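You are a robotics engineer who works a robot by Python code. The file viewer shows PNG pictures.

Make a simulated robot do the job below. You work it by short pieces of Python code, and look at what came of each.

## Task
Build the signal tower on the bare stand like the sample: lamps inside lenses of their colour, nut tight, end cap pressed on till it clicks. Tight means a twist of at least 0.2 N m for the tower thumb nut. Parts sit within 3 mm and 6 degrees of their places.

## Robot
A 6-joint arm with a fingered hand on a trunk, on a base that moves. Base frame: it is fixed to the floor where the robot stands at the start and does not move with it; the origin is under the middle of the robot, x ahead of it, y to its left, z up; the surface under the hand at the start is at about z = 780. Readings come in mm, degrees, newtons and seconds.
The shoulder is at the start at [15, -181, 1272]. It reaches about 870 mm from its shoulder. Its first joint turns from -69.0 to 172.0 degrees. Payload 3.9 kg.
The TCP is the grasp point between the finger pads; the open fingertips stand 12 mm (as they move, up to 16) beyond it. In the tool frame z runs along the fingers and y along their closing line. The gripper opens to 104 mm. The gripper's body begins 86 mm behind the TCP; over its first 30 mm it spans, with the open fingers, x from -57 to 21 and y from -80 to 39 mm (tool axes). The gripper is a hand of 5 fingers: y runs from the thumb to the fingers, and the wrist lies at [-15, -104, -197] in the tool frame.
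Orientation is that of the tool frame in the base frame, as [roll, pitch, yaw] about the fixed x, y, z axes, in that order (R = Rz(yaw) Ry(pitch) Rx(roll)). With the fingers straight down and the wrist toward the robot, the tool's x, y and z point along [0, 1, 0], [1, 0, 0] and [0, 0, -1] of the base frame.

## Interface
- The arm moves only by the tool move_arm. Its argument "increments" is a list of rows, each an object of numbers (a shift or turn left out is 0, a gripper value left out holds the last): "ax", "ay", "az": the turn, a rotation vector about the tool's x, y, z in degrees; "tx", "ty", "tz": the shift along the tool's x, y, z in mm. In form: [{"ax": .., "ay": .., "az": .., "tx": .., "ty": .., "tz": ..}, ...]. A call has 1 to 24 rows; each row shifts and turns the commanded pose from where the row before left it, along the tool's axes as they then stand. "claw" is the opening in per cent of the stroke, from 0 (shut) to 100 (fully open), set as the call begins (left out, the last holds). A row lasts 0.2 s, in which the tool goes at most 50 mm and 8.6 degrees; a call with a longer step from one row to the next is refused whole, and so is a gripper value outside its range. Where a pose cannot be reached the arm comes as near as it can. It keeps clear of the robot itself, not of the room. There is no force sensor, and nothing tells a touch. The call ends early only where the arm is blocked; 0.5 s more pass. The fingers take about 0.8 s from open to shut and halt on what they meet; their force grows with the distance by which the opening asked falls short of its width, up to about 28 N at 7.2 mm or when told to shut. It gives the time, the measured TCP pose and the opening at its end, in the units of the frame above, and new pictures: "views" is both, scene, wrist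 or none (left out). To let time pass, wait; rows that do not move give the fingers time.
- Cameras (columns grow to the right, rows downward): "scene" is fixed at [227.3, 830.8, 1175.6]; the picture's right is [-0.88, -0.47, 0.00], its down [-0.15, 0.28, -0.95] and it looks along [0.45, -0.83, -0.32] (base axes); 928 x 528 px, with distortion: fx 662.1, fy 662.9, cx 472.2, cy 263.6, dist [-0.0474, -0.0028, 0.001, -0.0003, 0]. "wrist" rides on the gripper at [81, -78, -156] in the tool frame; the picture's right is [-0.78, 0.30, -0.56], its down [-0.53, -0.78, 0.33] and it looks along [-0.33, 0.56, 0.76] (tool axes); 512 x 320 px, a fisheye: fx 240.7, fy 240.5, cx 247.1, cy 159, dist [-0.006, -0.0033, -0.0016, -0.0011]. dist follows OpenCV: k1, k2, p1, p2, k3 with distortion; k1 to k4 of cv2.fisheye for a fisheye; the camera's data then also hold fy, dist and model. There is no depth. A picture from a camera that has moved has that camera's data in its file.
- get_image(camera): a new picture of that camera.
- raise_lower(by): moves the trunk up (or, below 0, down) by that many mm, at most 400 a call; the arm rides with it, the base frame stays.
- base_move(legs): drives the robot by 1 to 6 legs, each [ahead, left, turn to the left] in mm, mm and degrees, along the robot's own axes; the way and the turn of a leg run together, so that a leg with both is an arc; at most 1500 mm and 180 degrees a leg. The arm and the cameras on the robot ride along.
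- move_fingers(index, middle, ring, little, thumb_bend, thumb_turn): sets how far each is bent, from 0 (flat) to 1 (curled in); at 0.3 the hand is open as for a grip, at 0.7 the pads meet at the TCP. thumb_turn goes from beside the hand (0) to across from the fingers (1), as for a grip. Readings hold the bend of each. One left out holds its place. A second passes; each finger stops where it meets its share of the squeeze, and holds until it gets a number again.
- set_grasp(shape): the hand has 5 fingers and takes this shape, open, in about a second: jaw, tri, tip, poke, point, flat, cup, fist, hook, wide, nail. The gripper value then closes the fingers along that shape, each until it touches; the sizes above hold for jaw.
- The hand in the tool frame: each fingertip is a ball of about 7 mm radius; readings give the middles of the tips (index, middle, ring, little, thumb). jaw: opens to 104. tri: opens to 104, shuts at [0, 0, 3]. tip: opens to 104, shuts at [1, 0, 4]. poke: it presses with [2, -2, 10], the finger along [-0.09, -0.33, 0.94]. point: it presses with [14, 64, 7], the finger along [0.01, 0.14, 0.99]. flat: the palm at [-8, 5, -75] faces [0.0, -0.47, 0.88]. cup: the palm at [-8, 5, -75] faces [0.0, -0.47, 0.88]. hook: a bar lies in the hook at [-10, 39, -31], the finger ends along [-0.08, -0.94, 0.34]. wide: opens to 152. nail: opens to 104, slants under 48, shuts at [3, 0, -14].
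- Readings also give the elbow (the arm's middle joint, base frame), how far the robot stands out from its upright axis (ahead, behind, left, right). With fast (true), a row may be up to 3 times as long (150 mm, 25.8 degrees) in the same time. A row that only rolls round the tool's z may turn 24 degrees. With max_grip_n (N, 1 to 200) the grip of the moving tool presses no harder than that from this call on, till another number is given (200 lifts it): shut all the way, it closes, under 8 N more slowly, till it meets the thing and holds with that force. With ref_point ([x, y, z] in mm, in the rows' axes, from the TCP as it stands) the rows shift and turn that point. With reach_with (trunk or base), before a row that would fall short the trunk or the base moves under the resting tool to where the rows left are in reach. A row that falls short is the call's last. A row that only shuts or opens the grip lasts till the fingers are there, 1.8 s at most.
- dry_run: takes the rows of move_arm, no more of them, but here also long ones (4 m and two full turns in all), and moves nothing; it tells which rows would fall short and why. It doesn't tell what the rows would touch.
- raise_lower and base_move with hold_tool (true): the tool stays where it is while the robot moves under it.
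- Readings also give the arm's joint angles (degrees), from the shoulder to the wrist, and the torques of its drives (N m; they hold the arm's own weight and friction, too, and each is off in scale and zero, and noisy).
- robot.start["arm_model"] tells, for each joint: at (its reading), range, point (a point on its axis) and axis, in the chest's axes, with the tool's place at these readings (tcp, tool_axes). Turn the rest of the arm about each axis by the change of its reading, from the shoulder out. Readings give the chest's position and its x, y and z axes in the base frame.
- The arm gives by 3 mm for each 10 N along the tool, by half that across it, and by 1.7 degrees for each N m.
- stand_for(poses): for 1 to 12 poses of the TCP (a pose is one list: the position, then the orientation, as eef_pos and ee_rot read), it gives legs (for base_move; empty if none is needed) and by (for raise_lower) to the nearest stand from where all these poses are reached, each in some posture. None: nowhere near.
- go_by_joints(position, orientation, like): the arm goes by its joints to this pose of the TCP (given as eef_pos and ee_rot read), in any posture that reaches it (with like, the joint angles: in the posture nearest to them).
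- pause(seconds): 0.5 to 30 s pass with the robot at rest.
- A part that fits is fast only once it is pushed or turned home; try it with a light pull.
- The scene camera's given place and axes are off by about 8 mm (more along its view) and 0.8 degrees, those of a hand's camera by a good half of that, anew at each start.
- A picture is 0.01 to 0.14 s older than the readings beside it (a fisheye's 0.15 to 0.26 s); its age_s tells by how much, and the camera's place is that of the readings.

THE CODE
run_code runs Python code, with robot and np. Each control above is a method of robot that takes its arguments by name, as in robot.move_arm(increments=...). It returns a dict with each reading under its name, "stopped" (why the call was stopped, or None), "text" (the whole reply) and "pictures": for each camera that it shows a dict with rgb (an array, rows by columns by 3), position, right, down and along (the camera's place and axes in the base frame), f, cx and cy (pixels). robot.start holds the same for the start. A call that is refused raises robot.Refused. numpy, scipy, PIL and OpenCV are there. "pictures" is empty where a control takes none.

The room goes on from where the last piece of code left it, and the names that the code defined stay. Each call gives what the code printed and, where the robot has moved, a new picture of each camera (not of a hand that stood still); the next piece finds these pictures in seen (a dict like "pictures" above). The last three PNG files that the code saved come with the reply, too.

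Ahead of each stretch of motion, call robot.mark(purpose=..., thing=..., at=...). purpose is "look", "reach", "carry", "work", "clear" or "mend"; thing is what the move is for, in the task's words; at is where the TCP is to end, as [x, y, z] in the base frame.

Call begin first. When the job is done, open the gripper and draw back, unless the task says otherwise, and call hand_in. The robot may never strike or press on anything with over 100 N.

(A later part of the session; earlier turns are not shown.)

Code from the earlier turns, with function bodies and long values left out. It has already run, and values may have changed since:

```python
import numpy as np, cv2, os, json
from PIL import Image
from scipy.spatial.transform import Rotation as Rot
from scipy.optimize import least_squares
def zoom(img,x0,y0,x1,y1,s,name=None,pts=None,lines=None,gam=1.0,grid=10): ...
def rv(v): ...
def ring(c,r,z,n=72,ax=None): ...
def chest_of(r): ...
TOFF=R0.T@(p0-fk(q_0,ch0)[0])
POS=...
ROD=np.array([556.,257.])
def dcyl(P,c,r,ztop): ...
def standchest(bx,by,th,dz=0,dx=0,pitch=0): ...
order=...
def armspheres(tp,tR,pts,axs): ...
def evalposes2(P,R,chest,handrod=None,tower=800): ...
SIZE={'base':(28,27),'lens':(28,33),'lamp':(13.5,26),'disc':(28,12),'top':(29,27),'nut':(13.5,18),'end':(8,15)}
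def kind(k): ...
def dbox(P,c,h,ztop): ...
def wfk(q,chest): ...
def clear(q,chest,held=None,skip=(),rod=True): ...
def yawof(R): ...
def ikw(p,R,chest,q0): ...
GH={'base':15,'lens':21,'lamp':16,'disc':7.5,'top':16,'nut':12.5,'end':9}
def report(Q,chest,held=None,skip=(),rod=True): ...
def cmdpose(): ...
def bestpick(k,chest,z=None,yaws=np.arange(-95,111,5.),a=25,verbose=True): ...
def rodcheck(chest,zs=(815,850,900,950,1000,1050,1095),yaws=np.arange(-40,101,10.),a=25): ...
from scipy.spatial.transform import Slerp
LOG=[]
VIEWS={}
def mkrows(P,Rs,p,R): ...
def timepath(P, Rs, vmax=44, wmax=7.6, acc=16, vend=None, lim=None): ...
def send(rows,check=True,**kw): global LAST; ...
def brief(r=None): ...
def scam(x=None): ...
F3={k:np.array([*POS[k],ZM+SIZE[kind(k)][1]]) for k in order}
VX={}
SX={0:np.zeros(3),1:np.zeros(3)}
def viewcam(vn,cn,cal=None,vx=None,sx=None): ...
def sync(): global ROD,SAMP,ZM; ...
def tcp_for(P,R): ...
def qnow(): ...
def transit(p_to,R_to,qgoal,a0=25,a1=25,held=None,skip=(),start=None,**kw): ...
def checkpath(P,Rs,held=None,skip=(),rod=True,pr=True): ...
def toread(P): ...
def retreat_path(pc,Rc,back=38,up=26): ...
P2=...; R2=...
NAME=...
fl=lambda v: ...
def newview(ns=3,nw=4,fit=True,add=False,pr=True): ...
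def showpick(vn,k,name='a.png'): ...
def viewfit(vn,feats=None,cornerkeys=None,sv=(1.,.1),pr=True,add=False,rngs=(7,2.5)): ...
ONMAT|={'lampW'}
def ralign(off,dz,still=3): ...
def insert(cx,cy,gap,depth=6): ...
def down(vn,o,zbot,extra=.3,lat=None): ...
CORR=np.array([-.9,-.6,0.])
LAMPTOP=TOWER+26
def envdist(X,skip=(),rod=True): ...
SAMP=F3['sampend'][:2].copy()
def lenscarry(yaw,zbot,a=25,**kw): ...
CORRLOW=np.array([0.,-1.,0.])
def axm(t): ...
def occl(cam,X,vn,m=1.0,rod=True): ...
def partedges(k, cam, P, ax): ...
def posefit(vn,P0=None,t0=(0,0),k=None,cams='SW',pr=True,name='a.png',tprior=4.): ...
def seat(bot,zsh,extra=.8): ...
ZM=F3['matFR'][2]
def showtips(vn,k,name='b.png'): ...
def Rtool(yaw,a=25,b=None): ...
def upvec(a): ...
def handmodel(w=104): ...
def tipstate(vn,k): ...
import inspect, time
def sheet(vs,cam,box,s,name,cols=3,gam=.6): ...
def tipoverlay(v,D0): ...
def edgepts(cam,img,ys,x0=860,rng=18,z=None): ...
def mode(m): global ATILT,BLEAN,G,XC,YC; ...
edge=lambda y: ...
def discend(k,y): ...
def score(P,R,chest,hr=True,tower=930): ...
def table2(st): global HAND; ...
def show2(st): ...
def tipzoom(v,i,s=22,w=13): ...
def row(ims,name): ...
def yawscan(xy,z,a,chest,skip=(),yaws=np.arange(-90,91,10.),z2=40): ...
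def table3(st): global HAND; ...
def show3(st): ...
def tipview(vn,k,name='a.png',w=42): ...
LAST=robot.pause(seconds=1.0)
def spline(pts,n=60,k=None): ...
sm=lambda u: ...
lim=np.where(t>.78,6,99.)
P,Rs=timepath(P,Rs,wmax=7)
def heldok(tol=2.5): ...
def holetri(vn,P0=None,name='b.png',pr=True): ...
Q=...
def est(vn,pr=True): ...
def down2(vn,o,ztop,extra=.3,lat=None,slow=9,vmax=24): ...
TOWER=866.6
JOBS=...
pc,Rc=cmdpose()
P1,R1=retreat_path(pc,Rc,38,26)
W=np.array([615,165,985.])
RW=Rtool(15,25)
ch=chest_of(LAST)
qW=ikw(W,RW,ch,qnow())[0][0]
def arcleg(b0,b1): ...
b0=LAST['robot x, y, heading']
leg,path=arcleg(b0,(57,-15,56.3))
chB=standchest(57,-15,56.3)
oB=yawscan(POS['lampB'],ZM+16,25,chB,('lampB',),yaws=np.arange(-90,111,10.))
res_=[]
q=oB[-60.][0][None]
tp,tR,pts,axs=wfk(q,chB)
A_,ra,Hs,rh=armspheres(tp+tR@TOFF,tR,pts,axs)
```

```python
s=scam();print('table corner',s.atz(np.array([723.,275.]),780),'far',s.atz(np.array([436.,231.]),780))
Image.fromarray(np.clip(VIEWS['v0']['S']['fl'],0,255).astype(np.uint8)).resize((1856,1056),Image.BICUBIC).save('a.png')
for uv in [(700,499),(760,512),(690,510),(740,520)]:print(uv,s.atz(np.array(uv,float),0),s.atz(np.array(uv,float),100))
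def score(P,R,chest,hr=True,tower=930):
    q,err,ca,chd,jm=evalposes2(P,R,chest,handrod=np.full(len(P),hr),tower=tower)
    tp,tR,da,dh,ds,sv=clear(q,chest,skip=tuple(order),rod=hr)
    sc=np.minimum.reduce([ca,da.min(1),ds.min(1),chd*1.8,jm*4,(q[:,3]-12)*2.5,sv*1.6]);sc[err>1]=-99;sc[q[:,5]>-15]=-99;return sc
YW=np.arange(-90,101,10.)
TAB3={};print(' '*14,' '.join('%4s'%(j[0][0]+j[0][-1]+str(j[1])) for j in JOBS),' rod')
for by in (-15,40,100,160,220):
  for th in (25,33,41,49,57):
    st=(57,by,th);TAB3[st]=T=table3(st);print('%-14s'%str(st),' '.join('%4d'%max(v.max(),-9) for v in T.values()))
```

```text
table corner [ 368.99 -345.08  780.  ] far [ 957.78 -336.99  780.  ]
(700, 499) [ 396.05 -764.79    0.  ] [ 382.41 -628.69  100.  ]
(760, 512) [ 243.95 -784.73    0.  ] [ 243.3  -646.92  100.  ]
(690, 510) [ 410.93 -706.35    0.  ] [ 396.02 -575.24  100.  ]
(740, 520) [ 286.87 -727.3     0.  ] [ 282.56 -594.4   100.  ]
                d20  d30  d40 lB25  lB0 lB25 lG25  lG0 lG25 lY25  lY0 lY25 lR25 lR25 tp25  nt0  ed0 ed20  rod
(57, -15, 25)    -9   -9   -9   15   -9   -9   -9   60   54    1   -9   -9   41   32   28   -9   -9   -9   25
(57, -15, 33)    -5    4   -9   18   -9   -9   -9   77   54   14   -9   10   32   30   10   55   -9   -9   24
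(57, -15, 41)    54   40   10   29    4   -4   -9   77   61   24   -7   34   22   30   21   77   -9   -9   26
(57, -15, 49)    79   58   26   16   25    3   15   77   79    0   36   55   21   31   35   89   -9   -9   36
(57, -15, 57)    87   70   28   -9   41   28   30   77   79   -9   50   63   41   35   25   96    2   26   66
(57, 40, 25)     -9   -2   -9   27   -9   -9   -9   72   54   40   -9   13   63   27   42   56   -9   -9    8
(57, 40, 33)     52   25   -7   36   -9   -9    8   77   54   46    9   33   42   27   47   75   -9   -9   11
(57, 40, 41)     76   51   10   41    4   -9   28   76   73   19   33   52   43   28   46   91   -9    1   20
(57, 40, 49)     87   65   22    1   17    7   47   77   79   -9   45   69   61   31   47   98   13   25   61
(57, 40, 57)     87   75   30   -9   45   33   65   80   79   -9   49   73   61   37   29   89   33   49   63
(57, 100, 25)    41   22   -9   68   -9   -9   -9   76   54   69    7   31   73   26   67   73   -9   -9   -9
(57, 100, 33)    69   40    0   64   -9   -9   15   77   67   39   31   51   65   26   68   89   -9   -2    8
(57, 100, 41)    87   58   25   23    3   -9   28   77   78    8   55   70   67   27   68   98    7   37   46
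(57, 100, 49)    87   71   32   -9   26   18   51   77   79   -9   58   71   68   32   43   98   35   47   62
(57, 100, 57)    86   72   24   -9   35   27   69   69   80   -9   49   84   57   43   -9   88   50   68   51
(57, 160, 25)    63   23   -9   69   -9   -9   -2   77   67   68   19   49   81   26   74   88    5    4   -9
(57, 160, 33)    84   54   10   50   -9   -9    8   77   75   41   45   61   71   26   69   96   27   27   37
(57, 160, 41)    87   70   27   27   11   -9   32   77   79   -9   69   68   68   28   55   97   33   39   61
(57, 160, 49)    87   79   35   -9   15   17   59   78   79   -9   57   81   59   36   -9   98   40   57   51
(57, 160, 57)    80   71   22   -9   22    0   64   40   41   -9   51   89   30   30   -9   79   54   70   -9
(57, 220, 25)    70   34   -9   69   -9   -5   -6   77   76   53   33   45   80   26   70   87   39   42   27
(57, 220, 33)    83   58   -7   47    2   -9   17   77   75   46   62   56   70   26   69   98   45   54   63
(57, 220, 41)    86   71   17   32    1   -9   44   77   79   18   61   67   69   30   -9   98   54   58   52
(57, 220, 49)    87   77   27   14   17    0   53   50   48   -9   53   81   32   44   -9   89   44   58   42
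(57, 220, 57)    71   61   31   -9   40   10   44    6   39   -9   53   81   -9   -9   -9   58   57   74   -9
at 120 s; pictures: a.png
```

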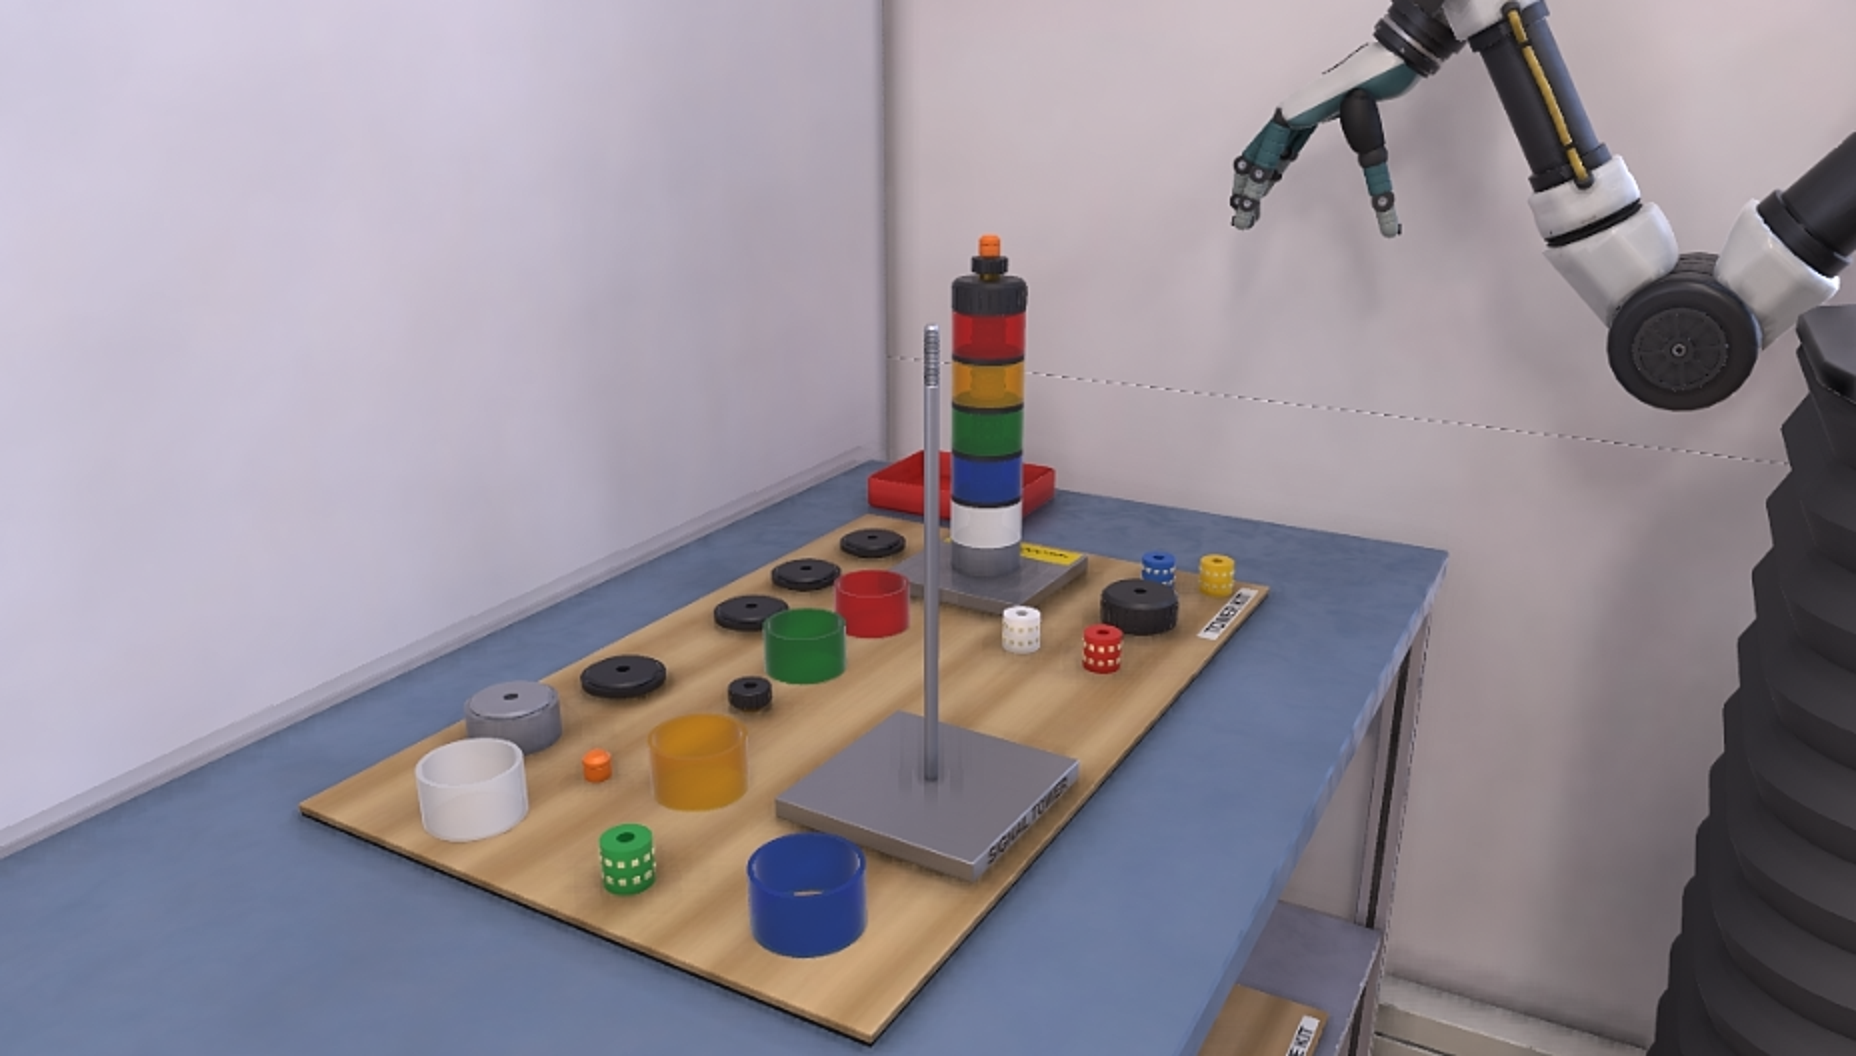

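```python
zoom(VIEWS['v48']['W']['fl'],380,0,512,210,5,'a.png');zoom(VIEWS['v47']['W']['fl'],350,30,512,220,5,'b.png')
s=scam()
for uv in [(447,178.5),(600,197.),(880,230)]:
    A0=s.pos;B0=s.atz(np.array(uv,float),900.);d=B0-A0
    print(uv,[(Y,(A0+d*(Y-A0[1])/d[1]).round()) for Y in (-360,-500,-700)])
```

```text
(447, 178.5) [(-360, array([ 943., -360.,  892.])), (-500, array([1026., -500.,  859.])), (-700, array([1145., -700.,  812.]))]
(600, 197.0) [(-360, array([ 608., -360.,  890.])), (-500, array([ 651., -500.,  857.])), (-700, array([ 714., -700.,  810.]))]
(880, 230) [(-360, array([ 141., -360.,  891.])), (-500, array([ 130., -500.,  858.])), (-700, array([ 114., -700.,  811.]))]
at 120 s; pictures: a.png, b.png
```

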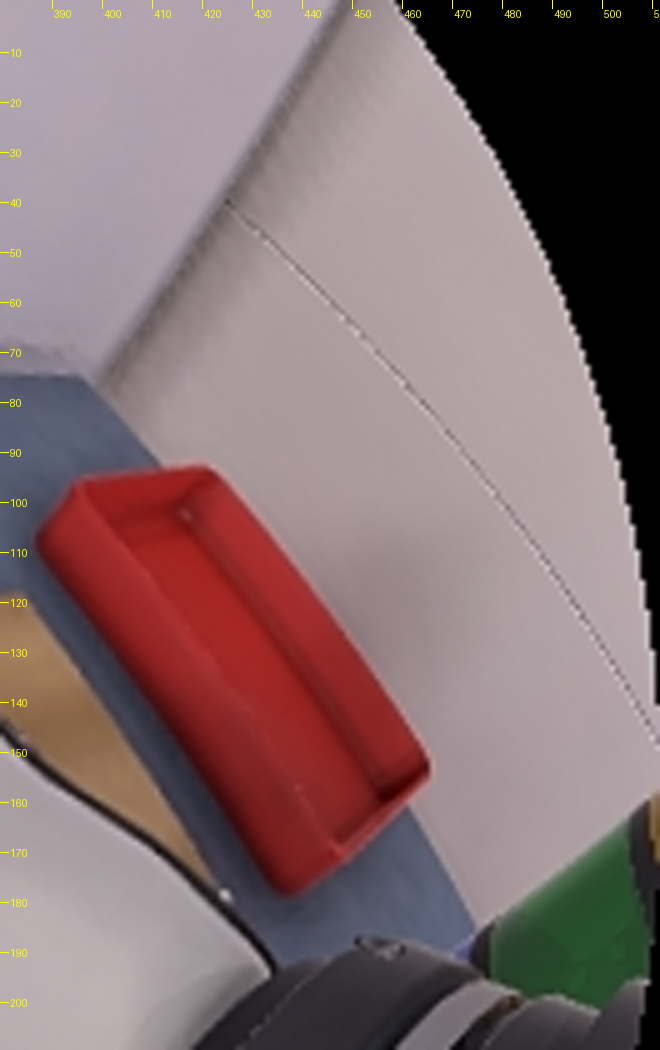

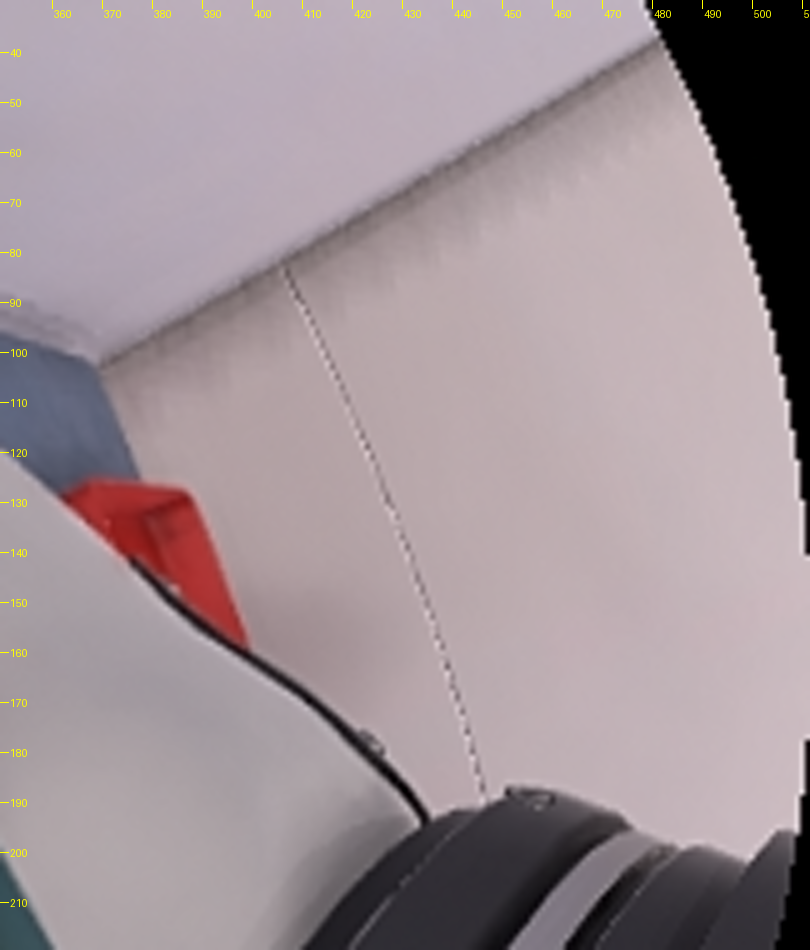

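```python
def slope(cam,uv):
    B0=cam.atz(np.array(uv,float),cam.pos[2]-50);d=B0-cam.pos;return cam.pos[1],cam.pos[2],d[2]/d[1]
L0=slope(s,(600,197.));print(L0)
for v,uvs in (('v48',[(430,45.5),(460,75.5),(490,115.5)]),('v47',[(410,90),(427,130),(444,180)])):
    for uv in uvs:
        L=slope(viewcam(v,'W'),uv);Y=(L[1]-L0[1]+L0[2]*L0[0]-L[2]*L[0])/(L0[2]-L[2]);print(v,np.round(L,3),'Y',round(Y),'Z',round(L0[1]+L0[2]*(Y-L0[0])))
cams=[(s,(443.5,178)),(viewcam('v48','W'),(424.5,40)),(viewcam('v47','W'),(406.5,82.5))]
so=least_squares(lambda P:np.concatenate([c.proj(P)-uv for c,uv in cams]),[950,-360,890.]);print(so.x,so.fun)
```

```text
(np.float64(828.0752340579012), np.float64(1170.339145273326), np.float64(0.23606050158078035))
v48 [152.12 983.59   0.19] Y -430 Z 873
v48 [152.12 983.59   0.19] Y -397 Z 881
v48 [152.12 983.59   0.19] Y -451 Z 868
v47 [205.97 966.47   0.14] Y -382 Z 885
v47 [205.97 966.47   0.14] Y -397 Z 881
v47 [205.97 966.47   0.14] Y -388 Z 883
[ 980.99 -408.51  880.09] [-0.11  0.1   0.53 -0.44 -0.5   0.25]
at 120 s; pictures: none, as the robot has not moved
```

```python
def envdist(X,skip=(),rod=True):
    d=np.minimum(dcyl(X,SAMP,28,1028),dcyl(X,SAMP,14,1062))
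    if rod: d=np.minimum(np.minimum(d,dcyl(X,ROD,13.5,LAMPTOP)),np.minimum(dcyl(X,ROD,4,1056),dcyl(X,ROD,28,TOWER)))
    d=np.minimum(d,np.minimum(dbox(X,ROD,64,801.5),dbox(X,SAMP,64,801.5)))
    d=np.minimum(d,np.where(X[...,0]>300,X[...,2]-ZM,999));d=np.minimum(d,np.minimum(965-X[...,0],X[...,1]+388))
    for k in ONMAT:
        if k not in skip: r,h=SIZE[kind(k)];d=np.minimum(d,dcyl(X,POS[k],r,ZM+h+EXTRAH.get(k,0)))
    return d
EXTRAH={}
TAB3={};print(' '*14,' '.join('%4s'%(j[0][0]+j[0][-1]+str(j[1])) for j in JOBS),' rod')
for by in (0,40,80,120):
  for th in (38,42,46,50,54,58):
    st=(57,by,th);TAB3[st]=T=table3(st);print('%-14s'%str(st),' '.join('%4d'%max(v.max(),-9) for v in T.values()))
```

```text
d20  d30  d40 lB25  lB0 lB25 lG25  lG0 lG25 lY25  lY0 lY25 lR25 lR25 tp25  nt0  ed0 ed20  rod
(57, 0, 38)      52   33   -1   50    2   -9   -9   77   56   43   -7   35   52   29   36   73   -9   -9   22
(57, 0, 42)      69   40   10   57    9   -9   -1   76   65   49    9   34   52   29   44   91   -9   -9   23
(57, 0, 46)      75   54   15   39   22   -9   15   77   78   29   36   54   52   30   55   90   -9   -9   29
(57, 0, 50)      87   58   26   17   22    5   30   77   79   20   34   55   50   32   64   98   -9    2   44
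(57, 0, 54)      87   68   27   12   30   19   32   77   79    5   49   62   56   34   62   98    1   25   66
(57, 0, 58)      87   67   29   -9   43   32   46   78   79   -7   50   74   66   37   52   91   18   47   66
(57, 40, 38)     69   40   10   69    4   -9   18   77   63   50   31   52   74   27   55   91   -9   -9   15
(57, 40, 42)     81   56   10   43    4   -9   30   77   76   40   33   53   70   28   56   91   -9    1   23
(57, 40, 46)     87   58   26   31    8   -9   39   77   79   27   44   53   68   29   68   98   -3   25   41
(57, 40, 50)     87   70   20   25   21   10   47   77   79    6   46   72   67   31   68   98   13   37   65
(57, 40, 54)     87   71   29   -9   35   23   57   77   79   -9   50   73   68   34   57   98   30   49   66
(57, 40, 58)     87   73   31   -9   49   36   65   82   79   -9   49   74   69   39   42   88   36   49   57
(57, 80, 38)     83   54   10   51   -6   -9   23   77   76   53   44   51   69   26   70   92   -9   21   19
(57, 80, 42)     87   58   27   47    1   -9   32   77   78   27   45   62   65   27   69   98    9   22   39
(57, 80, 46)     87   69   27   31   17    3   41   77   79   15   56   71   63   29   67   98   23   43   66
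(57, 80, 50)     87   71   29    6   27   16   52   77   79   -9   55   71   63   32   57   98   27   46   66
(57, 80, 54)     87   78   21   -9   39   29   65   79   79   -9   53   73   64   36   44   94   41   60   55
(57, 80, 58)     85   70   20   -9   39   28   67   74   80   -9   50   80   55   42    5   88   46   68   52
(57, 120, 38)    86   58   10   58   -9   -9   20   77   76   37   52   67   68   26   69   98   10   32   40
(57, 120, 42)    87   65   27   29   13   -9   31   77   79   -9   60   70   67   28   68   98   20   39   66
(57, 120, 46)    87   71   27   16   22   10   43   77   79   -9   62   70   68   30   63   98   30   44   64
(57, 120, 50)    87   76   31   -9   33   20   56   77   79   -9   58   75   68   34   36   98   37   58   54
(57, 120, 54)    87   81   22   -9   22   20   61   73   77   -9   52   83   60   40   -9   92   46   64   52
(57, 120, 58)    79   69   23   -9   25   21   70   56   63   -9   50   87   50   48   -9   88   54   69   45
at 120 s; pictures: none, as the robot has not moved
```

```python
STB=(57,60,43.5);chB=standchest(*STB);HAND=handmodel(44)
oB=yawscan(POS['lampB'],ZM+16,25,chB,('lampB',),yaws=np.arange(-90,111,10.));print('rod');rodcheck(chB,zs=(880,950,1020,1095))
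show3(STB)
```

```text
-90.0 [ -19.   24.    0.  110.  -19. -104.  146.] {'arm': 89, 'hand': 6, 'own': 104, 'sv': 58, 'jm': 4, 'tall': 73}
-80.0 [-25.  27.   0. 113. -18. -96. 142.] {'arm': 60, 'hand': 6, 'own': 119, 'sv': 53, 'jm': 12, 'tall': 88}
-70.0 [-31.  31.   0. 116. -17. -88. 139.] {'arm': 27, 'hand': 6, 'own': 140, 'sv': 44, 'jm': 20, 'tall': 101}
80.0 [-26.  74.   0.  80. 130. -61. -65.] {'arm': 26, 'hand': 9, 'own': 259, 'sv': 13, 'jm': 6, 'tall': 18}
90.0 [-16.  68.   0.  77. 118. -73. -67.] {'arm': 29, 'hand': 9, 'own': 252, 'sv': 28, 'jm': 31, 'tall': 14}
100.0 [ -8.  63.   0.  75. 109. -85. -70.] {'arm': 23, 'hand': 7, 'own': 240, 'sv': 37, 'jm': 30, 'tall': 17}
rod
rod -20.0 [  8. -18.   0. 103. -40. -71.  68.] [  33.  -23.    0.  116.  -47. -102.   48.] {'arm': 66, 'hand': 3, 'own': -95, 'sv': 80, 'jm': 0, 'L': 215, 'turn': 0}
rod -10.0 [  7. -14.   0. 106. -30. -70.  57.] [  33.  -18.    0.  119.  -36. -105.   42.] {'arm': 66, 'hand': 3, 'own': -86, 'sv': 75, 'jm': 5, 'L': 215, 'turn': 0}
rod 0.0 [  7. -10.   0. 109. -19. -71.  48.] [  33.  -13.    0.  122.  -24. -109.   37.] {'arm': 66, 'hand': 3, 'own': -69, 'sv': 69, 'jm': 6, 'L': 215, 'turn': 0}
rod 10.0 [  7.  -5.   0. 111.  -7. -73.  40.] [  33.   -6.    0.  124.  -10. -112.   36.] {'arm': 66, 'hand': 3, 'own': -44, 'sv': 62, 'jm': 3, 'L': 215, 'turn': 0}
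rod 20.0 [  7.   1.   0. 111.   5. -74.  33.] [  33.    1.    0.  125.    5. -113.   36.] {'arm': 66, 'hand': 3, 'own': -15, 'sv': 56, 'jm': 2, 'L': 215, 'turn': 0}
rod 30.0 [  8.   6.   0. 111.  16. -75.  26.] [  32.    9.    0.  125.   21. -112.   36.] {'arm': 66, 'hand': 3, 'own': 16, 'sv': 54, 'jm': 3, 'L': 215, 'turn': 0}
rod 40.0 [ 10.  11.   0. 109.  27. -77.  18.] [  33.   16.    0.  124.   35. -109.   35.] {'arm': 66, 'hand': 3, 'own': 45, 'sv': 57, 'jm': 6, 'L': 215, 'turn': 0}
rod 50.0 [ 13.  15.   0. 106.  37. -79.   9.] [  34.   21.    0.  120.   47. -107.   30.] {'arm': 66, 'hand': 3, 'own': 70, 'sv': 63, 'jm': 8, 'L': 215, 'turn': 0}
rod 60.0 [ 16.  17.   0. 102.  46. -82.   0.] [  36.   24.    0.  116.   57. -106.   23.] {'arm': 65, 'hand': 3, 'own': 89, 'sv': 70, 'jm': 9, 'L': 215, 'turn': 0}
rod 70.0 [ 20.  18.   0.  96.  53. -86.  -9.] [  39.   25.    0.  111.   64. -107.   15.] {'arm': 60, 'hand': 3, 'own': 99, 'sv': 77, 'jm': 8, 'L': 215, 'turn': 0}
rod 80.0 [ 25.  18.   0.  90.  57. -92. -19.] [  42.   24.    0.  105.   69. -111.    6.] {'arm': 57, 'hand': 3, 'own': 107, 'sv': 83, 'jm': 4, 'L': 215, 'turn': 0}
STAND (57, 60, 43.5)
          -90  -80  -70  -60  -50  -40  -30  -20  -10    0   10   20   30   40   50   60   70   80   90  100
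 disc2/0    .    .    .    .    .   38   64   78   87   69   52   36   24   17   16   22    .    .    .    .
 disc3/0    .    .    .    .   47   58   40   22    4    .    .    .    .    .    .    .    .    .    .    .
 disc4/0    .    .   27   10    .    .    .    .    .    .    .    .    .    .    .    .    .    .    .    .
lampB/25    9   39   21    .    .    .    .    .    .    .    .    .    .    .    .    .    .    .   27   22
 lensB/0    .    .    .    .    .    1    .    .    .    .    .    .    .    .    .    4    .    .    .    .
lensB/25    .    .    .    .    .    .    .    .    .    .    .    .    .    .    .    .    .    .    .    .
lampG/25    .    .    .    .    .   27   34   30   15    .    .    .    .    .    .    .    .    .    .    .
 lensG/0    .    2    .    .    .    .    .    4   16   32   49   67   77   60   46   35   30   31   38   50
lensG/25    .    .    .    .    .   13   35   57   79   54   30    9    .    .    2   20    .    .    .    .
lampY/25    9   30    .    .    .    .    .    .    .    .    .    .    .    .    .    .    .    .    .    .
 lensY/0    .    .    .    .    .   10   45   27    9    .    .    .    .    .    .    .    .    3   32   41
lensY/25    .    .   16    9    .    .    .    .    .    .    .    .    8   33   52   55    .    .    .    .
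lampR/25    .    .    .    .    .    9   44   67   49   17    0    .    .    .    .   22   16    .    .    .
lensR/25    0   10   28   26   10    3    7    5    .    .    .    .    .    .    .    .    .    .    .    .
  top/25    9   19   38   65   69   30    .    .    .    .    .    .    .    .    .    .    .   21    .    .
   nut/0    .    .    .    .    .    .    .    .    .    .    .    1   18   36   54   72   90   98   78   41
   end/0    .    .    .    .    .    .    .    .    .    .    .    .    .    .    .    .    .    .    .    .
  end/20    .    .    .    .    .    .    .    .    .    .    .    1   24    .    .    .    .    .    .    .
     rod    .    .    .    .    .    .    .    .    .    .    .    .   14   26   35   37   30   17    .    .
at 120 s; pictures: none, as the robot has not moved
```

```python
for st in ((57,200,28),(57,200,34)):show3(st)
show3((57,50,58))
```

```text
STAND (57, 200, 28)
          -90  -80  -70  -60  -50  -40  -30  -20  -10    0   10   20   30   40   50   60   70   80   90  100
 disc2/0    .    .    .    .    .   24   51   69   80   69   52   36   24   17    .    .    .    .    .    .
 disc3/0    .    .    .    .    .   28   40   22    4    .    .    .    .    .    .    .    .    .    .    .
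 disc4/0    .    .    .    .    .    .    .    .    .    .    .    .    .    .    .    .    .    .    .    .
lampB/25   68   61   23    .    .    .    .    .    .    .    .    .    .    .   42   56   47   33   27    0
 lensB/0    .    .    .    .    .    .    .    .    .    .    .    .    .    .    .    .    .    .    .    .
lensB/25    .    .    .    .    .    .    .    .    .    .    .    .    .    .    .    .    .    .    .    .
lampG/25    .    .    .    .    .    .    .    .    .    .    .    .    .    .    .    .    .    .    .    .
 lensG/0    .    .    .    .    .    .    .    5   15   29   45   62   77   60   46   35   30   31   38   30
lensG/25    .    .    .    .    .    7   29   52   75   54   30    9    .    .    2    .    .    .    .    .
lampY/25   46    .    .    .    .    .    .    .    .    .    .    .    .    .    .   24   46   57   63   31
 lensY/0    .    .    .   32   37   37   38   27    9    .    .    .    .    .    .    .    .    3   16   19
lensY/25   20   23   20    9    .    .    .    .    .    .    .    .   10   29   48   50    .    .    .    .
lampR/25    .    .    .   18   50   76   76   72   50   25    8    .    .   42   63   41   16    .    .    .
lensR/25    0    7   22   26   10    3    7    5    .    .    .    .    .    .    .    .    .    .    .    .
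  top/25   50   67   69   69   58    0    .    .    .    .    .    .    .    .   33   35   34    9    .    .
   nut/0    .    .    .    .    .    .    .    .    .    .    .    2   19   38   55   71   87   85   51    .
   end/0    .    .    .    .    .    .    .   14   35   25   14    0    .    .    .    .    .    .    .    .
  end/20    .    .    .    .   40   25   11    1    .    .    .    .    9    0    .    .    .    .    .    .
     rod    .    .    .    .    .    .    .    .    .    .    .    2   19   31   32   24    9    .    .    .
STAND (57, 200, 34)
          -90  -80  -70  -60  -50  -40  -30  -20  -10    0   10   20   30   40   50   60   70   80   90  100
 disc2/0    .    .    .    .   35   59   65   72   84   69   52   36   24   17   16    .    .    .    .    .
 disc3/0    .    .    .    .   41   58   40   22    4    .    .    .    .    .    .    .    .    .    .    .
 disc4/0    .    .    .   10    .    .    .    .    .    .    .    .    .    .    .    .    .    .    .    .
lampB/25    0    .    .    .    .    .    .    .    .    .    .    .    .    .    .   22   44   33   27   14
 lensB/0    .    3    .    .    .    .    .    .    .    .    .    .    .    .    .    .    .    .    .    .
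lensB/25    .    .    .    .    .    .    .    .    .    .    .    .    .    .    .    .    .    .    .    .
lampG/25    .    1   16   17    2    .    .    .    .    .    .    .    .    .    .    .    .    .    .    .
 lensG/0    .    .    .    .    .    .    .    4   15   30   46   64   77   60   46   35   30   31   38   50
lensG/25    .    .    .    .    .    9   31   53   76   54   30    9    .    .    2    3    .    .    .    .
lampY/25    .    .    .    .    .    .    .    .    .    .    .    .    .    .    .    .    .   27   42   41
 lensY/0    .    .   36   60   59   59   45   27    9    .    .    .    .    .    .    .    .    3   21   25
lensY/25   20   24   20    9    .    .    .    .    .    .    .    .   10   31   49   59   29    .    .    .
lampR/25    2   16   39   68   70   69   46    .    .    .    .    .    .    .    .   29   16    .    .    .
lensR/25    0    8   24   26   10    3    7    5    .    .    .    .    .    .    .    .    .    .    .    .
  top/25   35   66   63   31    .    .    .    .    .    .    .    .    .    .    .    .   29    7    .    .
   nut/0    .    .    .    .    .    .    .    .    .    .    .    1   18   36   55   73   88   98   79   47
   end/0    .    .    .    .    .    .   28   42   35   23   11    .    .    .    .    .    6    .    .    .
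  end/20    .    .    .   42   39   24    9    .    .    .    .    .   12   27    .    .    .    .    .    .
     rod    .    .    .    .    .    .    .    .    .    .    3   28   38   54   64   58   53   24    .    .
STAND (57, 50, 58)
          -90  -80  -70  -60  -50  -40  -30  -20  -10    0   10   20   30   40   50   60   70   80   90  100
 disc2/0    .    .    .   50   67   69   72   79   87   69   52   36   24   17   14    2    .    1    .    .
 disc3/0    .    .   55   72   64   53   40   22    4    .    .    .    .    .    .    .    .    .    .    .
 disc4/0   20   11    5    .    .    .    .    .    .    .    .    .    .    .    .    .   30    .    .    .
lampB/25    .    .    .    .    .    .    .    .    .    .    .    .    .    .    .    .    .    .    .    .
 lensB/0    .    .    7   19   31   47   49   34   22   11    5    2    3    8   18    4    .    .    .    .
lensB/25    .   36   37   22    3    .    .    .    .    .    .    .    .    .    .    .    .    .    .    .
lampG/25    .    .    .   12   57   65   47   30   15    .    .    .    .    .    .    .    6    .    .    .
 lensG/0    .    .    6    .    .    .    .    9   27   46   65   82   77   60   46   35   30   31   36   33
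lensG/25    .    .    .    .    1   26   51   75   79   54   30    9    .    .    1    1    6   21    .    .
lampY/25    .    .    .    .    .    .    .    .    .    .    .    .    .    .    .    .    .    .    .    .
 lensY/0    .    .    .   22   48   47   44   27    9    .    .    .    .    .    .    .    .    3   35   49
lensY/25    .   24   20    9    .    .    .    .    .    .    .    .    8   29   52   74   70    0    .    .
lampR/25    .    .   23   51   66   57   50   23    .    .    .    .    .    .    .    .    .    .    .    .
lensR/25    2   17   39   26   10    3    7    .    .    .    .    .    .    .    .    .    .    .    .    .
  top/25    .    .   31   40    3    .    .    .    .    .    .    .    .    .    .    .    .    .    .    .
   nut/0    .    .    .    .    .    .    .    .    .    .    .    9   25   40   57   72   88   84   77   74
   end/0    .    .    .    .    .    .    .   13    5    .    .    .    .    .    2   20   34   44    .    .
  end/20    .    .    .    .   21    5    .    .    .    .    .    3   26   49   56    .    .    .    .    .
     rod    .    .    .    .    .    .    .    .    .    7    8   22    .    .    .    .   40   57   53   51
at 120 s; pictures: none, as the robot has not moved
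```

```python
STC=(57,200,31);chC=standchest(*STC);HAND=handmodel(44)
oC=yawscan(POS['lampB'],ZM+16,25,chC,('lampB',),yaws=np.arange(40,101,5.));print('rod');rodcheck(chC,zs=(880,950,1020,1095),yaws=np.arange(40,81,5.))
HAND=handmodel(66);b0=LAST['robot x, y, heading'];leg,path=arcleg(b0,STC);print(leg);q0=qnow();res_=[]
for x in (570,590,610):
  for y in (170,200,230,250):
    for z in (890,920,950,980):
      for yw in (55,65,75):
        q,e=ikw(np.array([x,y,z],float),Rtool(yw,25),ch,q0)
        if e[0]>1:continue
        reps=[report(q,standchest(*st)) for st in path[::2]+path[-1:]];ma=min(r['arm'] for r in reps);mh=min(r['hand'] for r in reps)
        if ma>35 and mh>22 and reps[0]['sv']>30 and reps[0]['jm']>10:
            pB=wfk(q,chC)[0][0];L=np.linalg.norm([x-590,y-243,z-890])+np.linalg.norm(pB-[557,-116,850])+3*(abs(68-yw)+abs(yw+2-65));res_.append((round(L),ma,mh,x,y,z,yw,q[0].round().tolist(),pB.round().tolist()))
res_.sort()
for r in res_[:8]:print(r)
```

```text
50.0 [-21.  72.   0.  69. 132. -58. -60.] {'arm': 83, 'hand': 4, 'own': 257, 'sv': 21, 'jm': 10, 'tall': 46}
55.0 [-16.  69.   0.  66. 126. -65. -61.] {'arm': 84, 'hand': 6, 'own': 254, 'sv': 27, 'jm': 22, 'tall': 43}
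60.0 [-10.  67.   0.  63. 120. -72. -63.] {'arm': 87, 'hand': 8, 'own': 251, 'sv': 31, 'jm': 31, 'tall': 37}
65.0 [ -5.  64.   0.  61. 115. -78. -65.] {'arm': 87, 'hand': 9, 'own': 244, 'sv': 34, 'jm': 37, 'tall': 31}
70.0 [  0.  62.   0.  58. 109. -84. -68.] {'arm': 78, 'hand': 9, 'own': 238, 'sv': 36, 'jm': 31, 'tall': 26}
75.0 [  5.  59.   0.  55. 104. -90. -71.] {'arm': 68, 'hand': 9, 'own': 232, 'sv': 35, 'jm': 25, 'tall': 21}
80.0 [ 10.  57.   0.  52.  99. -95. -75.] {'arm': 58, 'hand': 9, 'own': 227, 'sv': 33, 'jm': 20, 'tall': 18}
85.0 [  15.   55.    0.   49.   93. -100.  -79.] {'arm': 48, 'hand': 9, 'own': 223, 'sv': 30, 'jm': 15, 'tall': 15}
90.0 [  19.   53.    0.   46.   87. -104.  -84.] {'arm': 37, 'hand': 9, 'own': 220, 'sv': 27, 'jm': 11, 'tall': 14}
95.0 [  23.   51.    0.   43.   82. -107.  -89.] {'arm': 26, 'hand': 8, 'own': 217, 'sv': 24, 'jm': 8, 'tall': 15}
100.0 [  26.   49.    0.   40.   76. -110.  -94.] {'arm': 14, 'hand': 7, 'own': 215, 'sv': 21, 'jm': 4, 'tall': 17}
rod
rod 40.0 [  6.  20.   0. 113.  43. -78.  11.] [  27.   32.    0.  128.   58. -101.   36.] {'arm': 66, 'hand': 3, 'own': 87, 'sv': 52, 'jm': 14, 'L': 215, 'turn': 0}
rod 45.0 [  7.  21.   0. 111.  47. -79.   6.] [  28.   33.    0.  126.   63. -101.   32.] {'arm': 66, 'hand': 3, 'own': 96, 'sv': 55, 'jm': 14, 'L': 215, 'turn': 0}
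rod 50.0 [  9.  22.   0. 109.  52. -81.   2.] [  30.   34.    0.  124.   67. -101.   28.] {'arm': 66, 'hand': 3, 'own': 101, 'sv': 59, 'jm': 14, 'L': 215, 'turn': 0}
rod 55.0 [ 11.  23.   0. 107.  55. -83.  -3.] [  31.   34.    0.  121.   71. -102.   23.] {'arm': 63, 'hand': 3, 'own': 105, 'sv': 62, 'jm': 13, 'L': 215, 'turn': 0}
rod 60.0 [ 13.  23.   0. 104.  58. -86.  -8.] [  33.   34.    0.  118.   74. -103.   19.] {'arm': 61, 'hand': 3, 'own': 108, 'sv': 66, 'jm': 12, 'L': 215, 'turn': 0}
rod 65.0 [ 16.  23.   0. 102.  60. -89. -13.] [  35.   33.    0.  116.   77. -105.   14.] {'arm': 59, 'hand': 3, 'own': 110, 'sv': 70, 'jm': 10, 'L': 215, 'turn': 0}
rod 70.0 [ 18.  22.   0.  99.  62. -92. -17.] [  36.   32.    0.  113.   79. -108.   10.] {'arm': 58, 'hand': 3, 'own': 112, 'sv': 74, 'jm': 7, 'L': 215, 'turn': 0}
rod 75.0 [ 20.  22.   0.  96.  64. -96. -22.] [  38.   31.    0.  110.   81. -111.    6.] {'arm': 57, 'hand': 3, 'own': 113, 'sv': 77, 'jm': 4, 'L': 215, 'turn': 0}
rod 80.0 [ 23.  21.   0.  93.  64. -99. -27.] [  40.   29.    0.  107.   82. -114.    2.] {'arm': 56, 'hand': 3, 'own': 114, 'sv': 81, 'jm': 1, 'L': 215, 'turn': 0}
[-55.88743548469347, -109.0552157237748, 2.3999999999999986]
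(326, 36, 33, 590, 250, 920, 65, [16.0, 45.0, 0.0, 96.0, 83.0, -86.0, -18.0], [595.0, 151.0, 925.0])
(348, 40, 40, 590, 230, 950, 65, [15.0, 51.0, 0.0, 98.0, 90.0, -84.0, -17.0], [596.0, 131.0, 955.0])
(359, 43, 26, 570, 230, 920, 55, [2.0, 57.0, 0.0, 107.0, 88.0, -67.0, -8.0], [576.0, 130.0, 925.0])
(364, 42, 43, 570, 170, 980, 65, [1.0, 75.0, 0.0, 101.0, 113.0, -69.0, -24.0], [579.0, 70.0, 985.0])
(365, 53, 33, 590, 250, 950, 65, [17.0, 47.0, 0.0, 99.0, 86.0, -87.0, -15.0], [595.0, 151.0, 955.0])
(368, 39, 33, 590, 250, 920, 75, [22.0, 41.0, 0.0, 90.0, 83.0, -96.0, -28.0], [595.0, 151.0, 925.0])
(372, 48, 43, 610, 250, 950, 65, [22.0, 44.0, 0.0, 93.0, 83.0, -90.0, -17.0], [615.0, 152.0, 955.0])
(372, 57, 24, 570, 200, 980, 65, [6.0, 67.0, 0.0, 104.0, 104.0, -74.0, -17.0], [577.0, 100.0, 985.0])
at 120 s; pictures: none, as the robot has not moved
```

```python
pc,Rc=cmdpose();P1,R1=retreat_path(pc,Rc,38,66);R1=Slerp([0,1],Rot.from_matrix([Rc,Rtool(64,25)]))(np.linspace(0,1,14)**2).as_matrix()
P,Rs=timepath(P1,R1,vmax=28,acc=10);Q=checkpath(P,Rs);print(P[-1])
for st in path[::3]+path[-1:]:print(report(Q[-1:],standchest(*st)))
robot.mark(purpose='clear',thing='spacer disc',at=fl(P[-1]))
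send([{}],check=False,claw=68/1.04);send(mkrows(P,Rs,pc,Rc))
robot.mark(purpose='reach',thing=NAME['lampB'],at=fl([*POS['lampB'],ZM+20]))
LAST=robot.base_move(legs=[leg]);LOG.append({k:v for k,v in LAST.items() if k!='pictures'});print(LAST['stopped'],LAST['robot x, y, heading']);brief()
STAND_NOW=2;SX[2]=SX[1].copy()
vn=newview(4,4)
s=scam();u=s.proj(np.array([*F3['rodtop'][:2],850]));zoom(VIEWS[vn]['S']['fl'],u[0]-50,u[1]-50,u[0]+50,u[1]+50,9,'b.png',gam=.8,lines=[s.proj(ring(F3['disc1'],4.5,0))])
```

```text
rows 5 ikerr 0.1 {'arm': 54, 'hand': 2, 'own': 171, 'sv': 67, 'jm': 30, 'L': 67, 'turn': 4} max dq [2. 2. 0. 0. 1. 1. 2.]
[590.67 245.05 929.56]
{'arm': 92, 'hand': 38, 'own': 195, 'sv': 67, 'jm': 30, 'L': 0, 'turn': 0}
{'arm': 100, 'hand': 41, 'own': 195, 'sv': 67, 'jm': 30, 'L': 0, 'turn': 0}
{'arm': 75, 'hand': 49, 'own': 195, 'sv': 67, 'jm': 30, 'L': 0, 'turn': 0}
{'arm': 51, 'hand': 67, 'own': 195, 'sv': 67, 'jm': 30, 'L': 0, 'turn': 0}
{'arm': 37, 'hand': 64, 'own': 195, 'sv': 67, 'jm': 30, 'L': 0, 'turn': 0}
None [59.3, 195.0, 30.9]
t 124.1 p [601.9 146.4 929.4] yaw 66.4 up [ 0.42 -0.01 -0.91] w 68.4 tips [-0.3, 40.9, 4.9] [0.3, -42.2, 2.4] q [15.0, 46.5, 0.0, 98.0, 84.4, -84.5, -16.5] tq [10.81, 11.93, -0.88, 4.94, 0.03, 0.39, -0.04]
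v54 VX [-0.75 -4.27  0.52 -0.    0.02 -0.01] lensB(0.0,-0.1) lampG(0.0,0.2) stc1(0.1,-0.5) stc4(0.2,-0.1) matFL(-0.1,0.2) matBL(-0.4,-0.1)
at 124 s; pictures: scene, wrist, b.png
```

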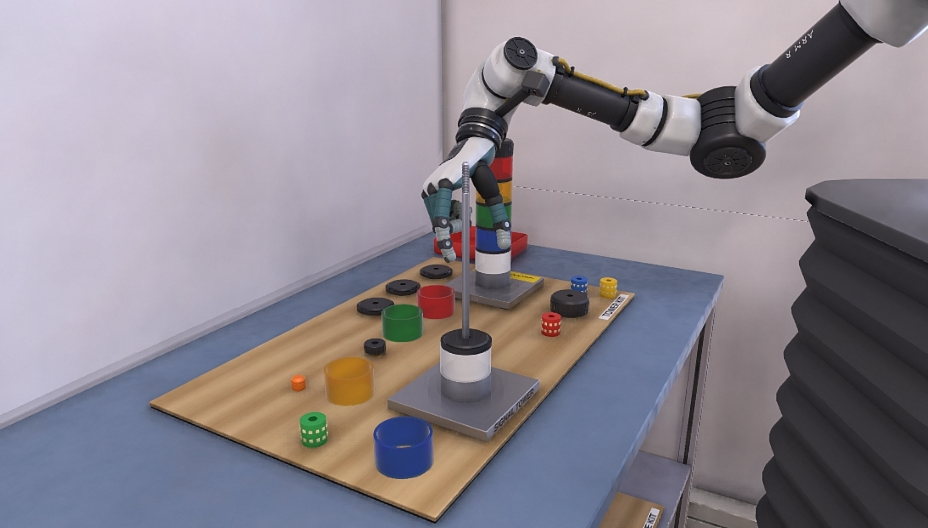

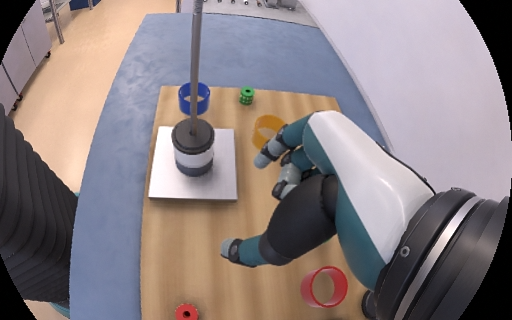

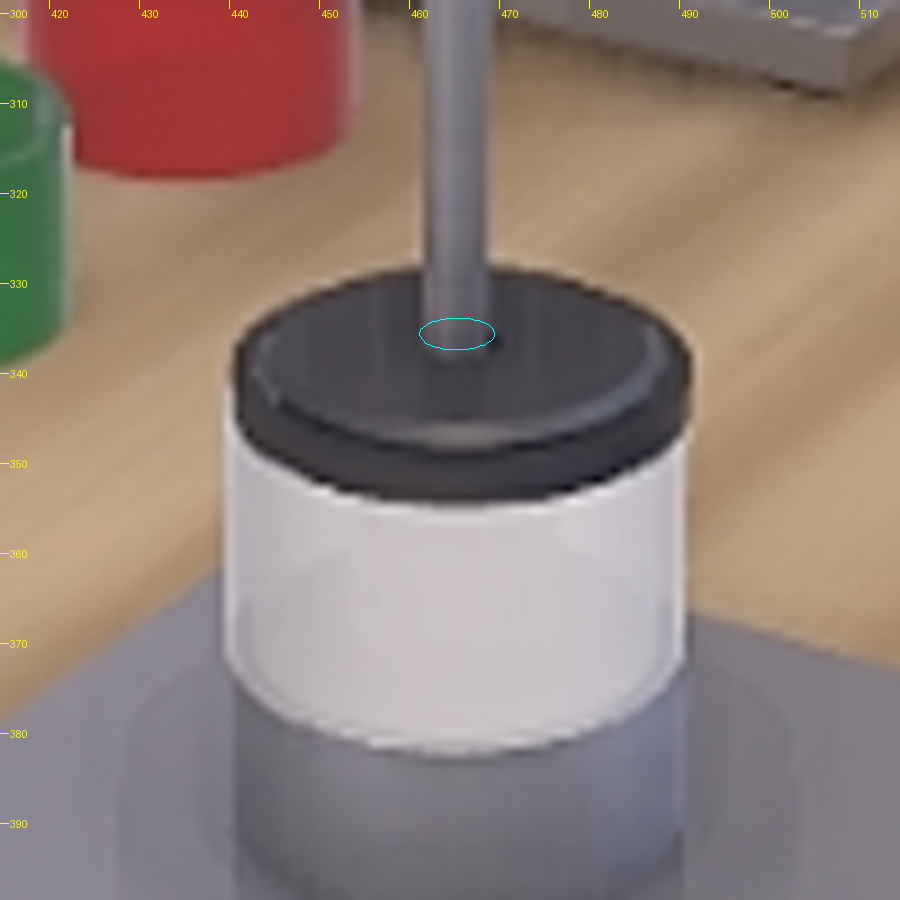

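```python
def setcorr():
    global CORR,CORRLOW
    d=toread(F3['rodtop'])-F3['rodtop'];CORR=d+[-.5,.1,0];CORRLOW=d+[.4,-.3,0]
def foldstand(vn):
    SX[STAND_NOW][:2]+=VX[vn][:2];SX[STAND_NOW][2]+=VX[vn][5];viewfit(vn);SX[STAND_NOW][:2]+=VX[vn][:2];viewfit(vn);sync();setcorr();print('SX',SX[STAND_NOW],CORR)
foldstand(vn);F3['disc1'][2]=865.9;TOWER=865.9
def goto(k,yaw,qgoal,wopen,hover=42,a=25,a0=25,h=None,seed=0,**kw):
    global HAND
    HAND=handmodel(wopen+10);pc,Rc=cmdpose();Rg=Rtool(yaw,a);h=GH[kind(k)] if h is None else h
    pre=tcp_for([*POS[k],ZM+h+hover],Rg);P2,R2=transit(pre,Rg,qgoal,a0,a,start=(pc,Rc),seed=seed,**kw)
    P,Rs=timepath(P2,R2,acc=13);checkpath(P,Rs);print(np.c_[P,yawof(Rs)][::2].round().tolist());return mkrows(P,Rs,pc,Rc)+[{}]*3,pre
HAND=handmodel(44);B=bestpick('lampB',chest_of(LAST),yaws=np.arange(50,81,2.5))
rows,pre=goto('lampB',60,B[60.][2],44,hover=36)
```

```text
v54 VX [-0.23 -0.26  0.55  0.03  0.   -0.03] lensB(0.0,-0.1) lampG(0.0,0.2) stc1(0.1,-0.3) stc4(0.1,0.1) matFL(-0.1,0.2) matBL(-0.2,-0.0)
v54 VX [-0.09 -0.15  0.62  0.03 -0.   -0.04] lensB(0.0,-0.0) lampG(0.1,0.2) stc1(0.0,-0.3) stc4(0.1,0.1) matFL(-0.1,0.2) matBL(-0.3,-0.1)
SX [-0.46 -2.84 -0.13] [-0.19  4.02  0.  ]
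55.0 [-18.  71.   0.  69. 128. -63. -61.] {'arm': 89, 'hand': 4, 'own': 256, 'sv': 14, 'jm': 4, 'tall': 41}
57.5 [-16.  69.   0.  67. 125. -66. -62.] {'arm': 90, 'hand': 5, 'own': 254, 'sv': 19, 'jm': 13, 'tall': 37}
60.0 [-13.  68.   0.  66. 122. -69. -62.] {'arm': 91, 'hand': 6, 'own': 252, 'sv': 22, 'jm': 19, 'tall': 34}
62.5 [-10.  67.   0.  65. 119. -73. -63.] {'arm': 88, 'hand': 8, 'own': 251, 'sv': 25, 'jm': 24, 'tall': 32}
65.0 [ -8.  65.   0.  63. 117. -76. -65.] {'arm': 84, 'hand': 9, 'own': 248, 'sv': 28, 'jm': 29, 'tall': 29}
67.5 [ -5.  64.   0.  62. 114. -79. -66.] {'arm': 80, 'hand': 10, 'own': 245, 'sv': 30, 'jm': 33, 'tall': 26}
70.0 [ -2.  63.   0.  61. 111. -82. -67.] {'arm': 75, 'hand': 10, 'own': 241, 'sv': 32, 'jm': 33, 'tall': 24}
72.5 [  0.  62.   0.  59. 109. -85. -69.] {'arm': 70, 'hand': 10, 'own': 238, 'sv': 34, 'jm': 30, 'tall': 22}
75.0 [  2.  60.   0.  58. 106. -88. -70.] {'arm': 66, 'hand': 10, 'own': 235, 'sv': 35, 'jm': 27, 'tall': 20}
77.5 [  5.  59.   0.  57. 104. -91. -72.] {'arm': 61, 'hand': 10, 'own': 232, 'sv': 36, 'jm': 24, 'tall': 18}
80.0 [  7.  58.   0.  55. 101. -93. -74.] {'arm': 56, 'hand': 10, 'own': 229, 'sv': 36, 'jm': 22, 'tall': 17}
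transit {'arm': 33, 'hand': 22, 'own': 197, 'sv': 28, 'jm': 28, 'L': 310, 'turn': 10} 4182
rows 10 ikerr 0.2 {'arm': 34, 'hand': 23, 'own': 202, 'sv': 28, 'jm': 28, 'L': 298, 'turn': 10} max dq [11. 10.  0.  8. 12. 11. 12.]
[[592.0, 140.0, 930.0, 66.0], [549.0, 106.0, 915.0, 67.0], [530.0, 33.0, 875.0, 68.0], [537.0, -49.0, 851.0, 67.0], [555.0, -103.0, 845.0, 62.0]]
at 124 s; pictures: scene, wrist
```

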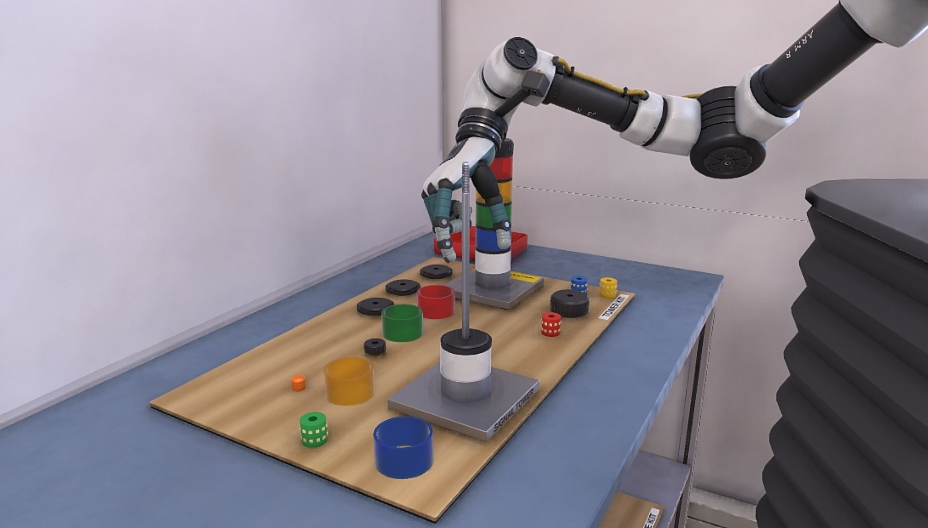

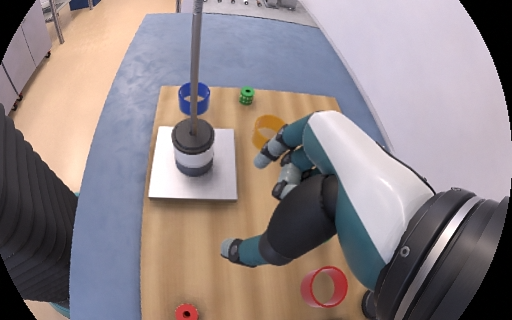

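```python
rows,pre=goto('lampB',67.5,B[67.5][2],44,hover=36,mh=28)
send(rows,claw=44/1.04);brief();vn=newview();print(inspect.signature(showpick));showpick(vn,'lampB')
```

```text
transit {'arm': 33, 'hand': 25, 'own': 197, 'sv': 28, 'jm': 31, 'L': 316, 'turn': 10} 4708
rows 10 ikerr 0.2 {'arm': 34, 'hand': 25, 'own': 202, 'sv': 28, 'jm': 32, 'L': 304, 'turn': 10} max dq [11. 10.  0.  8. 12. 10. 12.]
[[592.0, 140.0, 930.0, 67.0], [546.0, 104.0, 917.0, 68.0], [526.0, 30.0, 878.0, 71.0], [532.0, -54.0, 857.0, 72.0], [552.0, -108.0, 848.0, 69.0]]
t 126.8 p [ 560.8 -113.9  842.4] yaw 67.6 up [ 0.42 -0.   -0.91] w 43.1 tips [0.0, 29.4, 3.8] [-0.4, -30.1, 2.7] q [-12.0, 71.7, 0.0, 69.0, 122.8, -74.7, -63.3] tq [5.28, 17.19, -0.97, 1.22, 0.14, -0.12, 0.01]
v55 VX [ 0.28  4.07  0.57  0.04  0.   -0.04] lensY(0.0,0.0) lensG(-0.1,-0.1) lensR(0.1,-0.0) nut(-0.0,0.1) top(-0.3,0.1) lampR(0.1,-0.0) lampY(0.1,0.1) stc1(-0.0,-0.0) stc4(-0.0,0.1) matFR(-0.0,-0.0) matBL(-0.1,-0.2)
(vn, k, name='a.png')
at 127 s; pictures: scene, wrist, a.png
```

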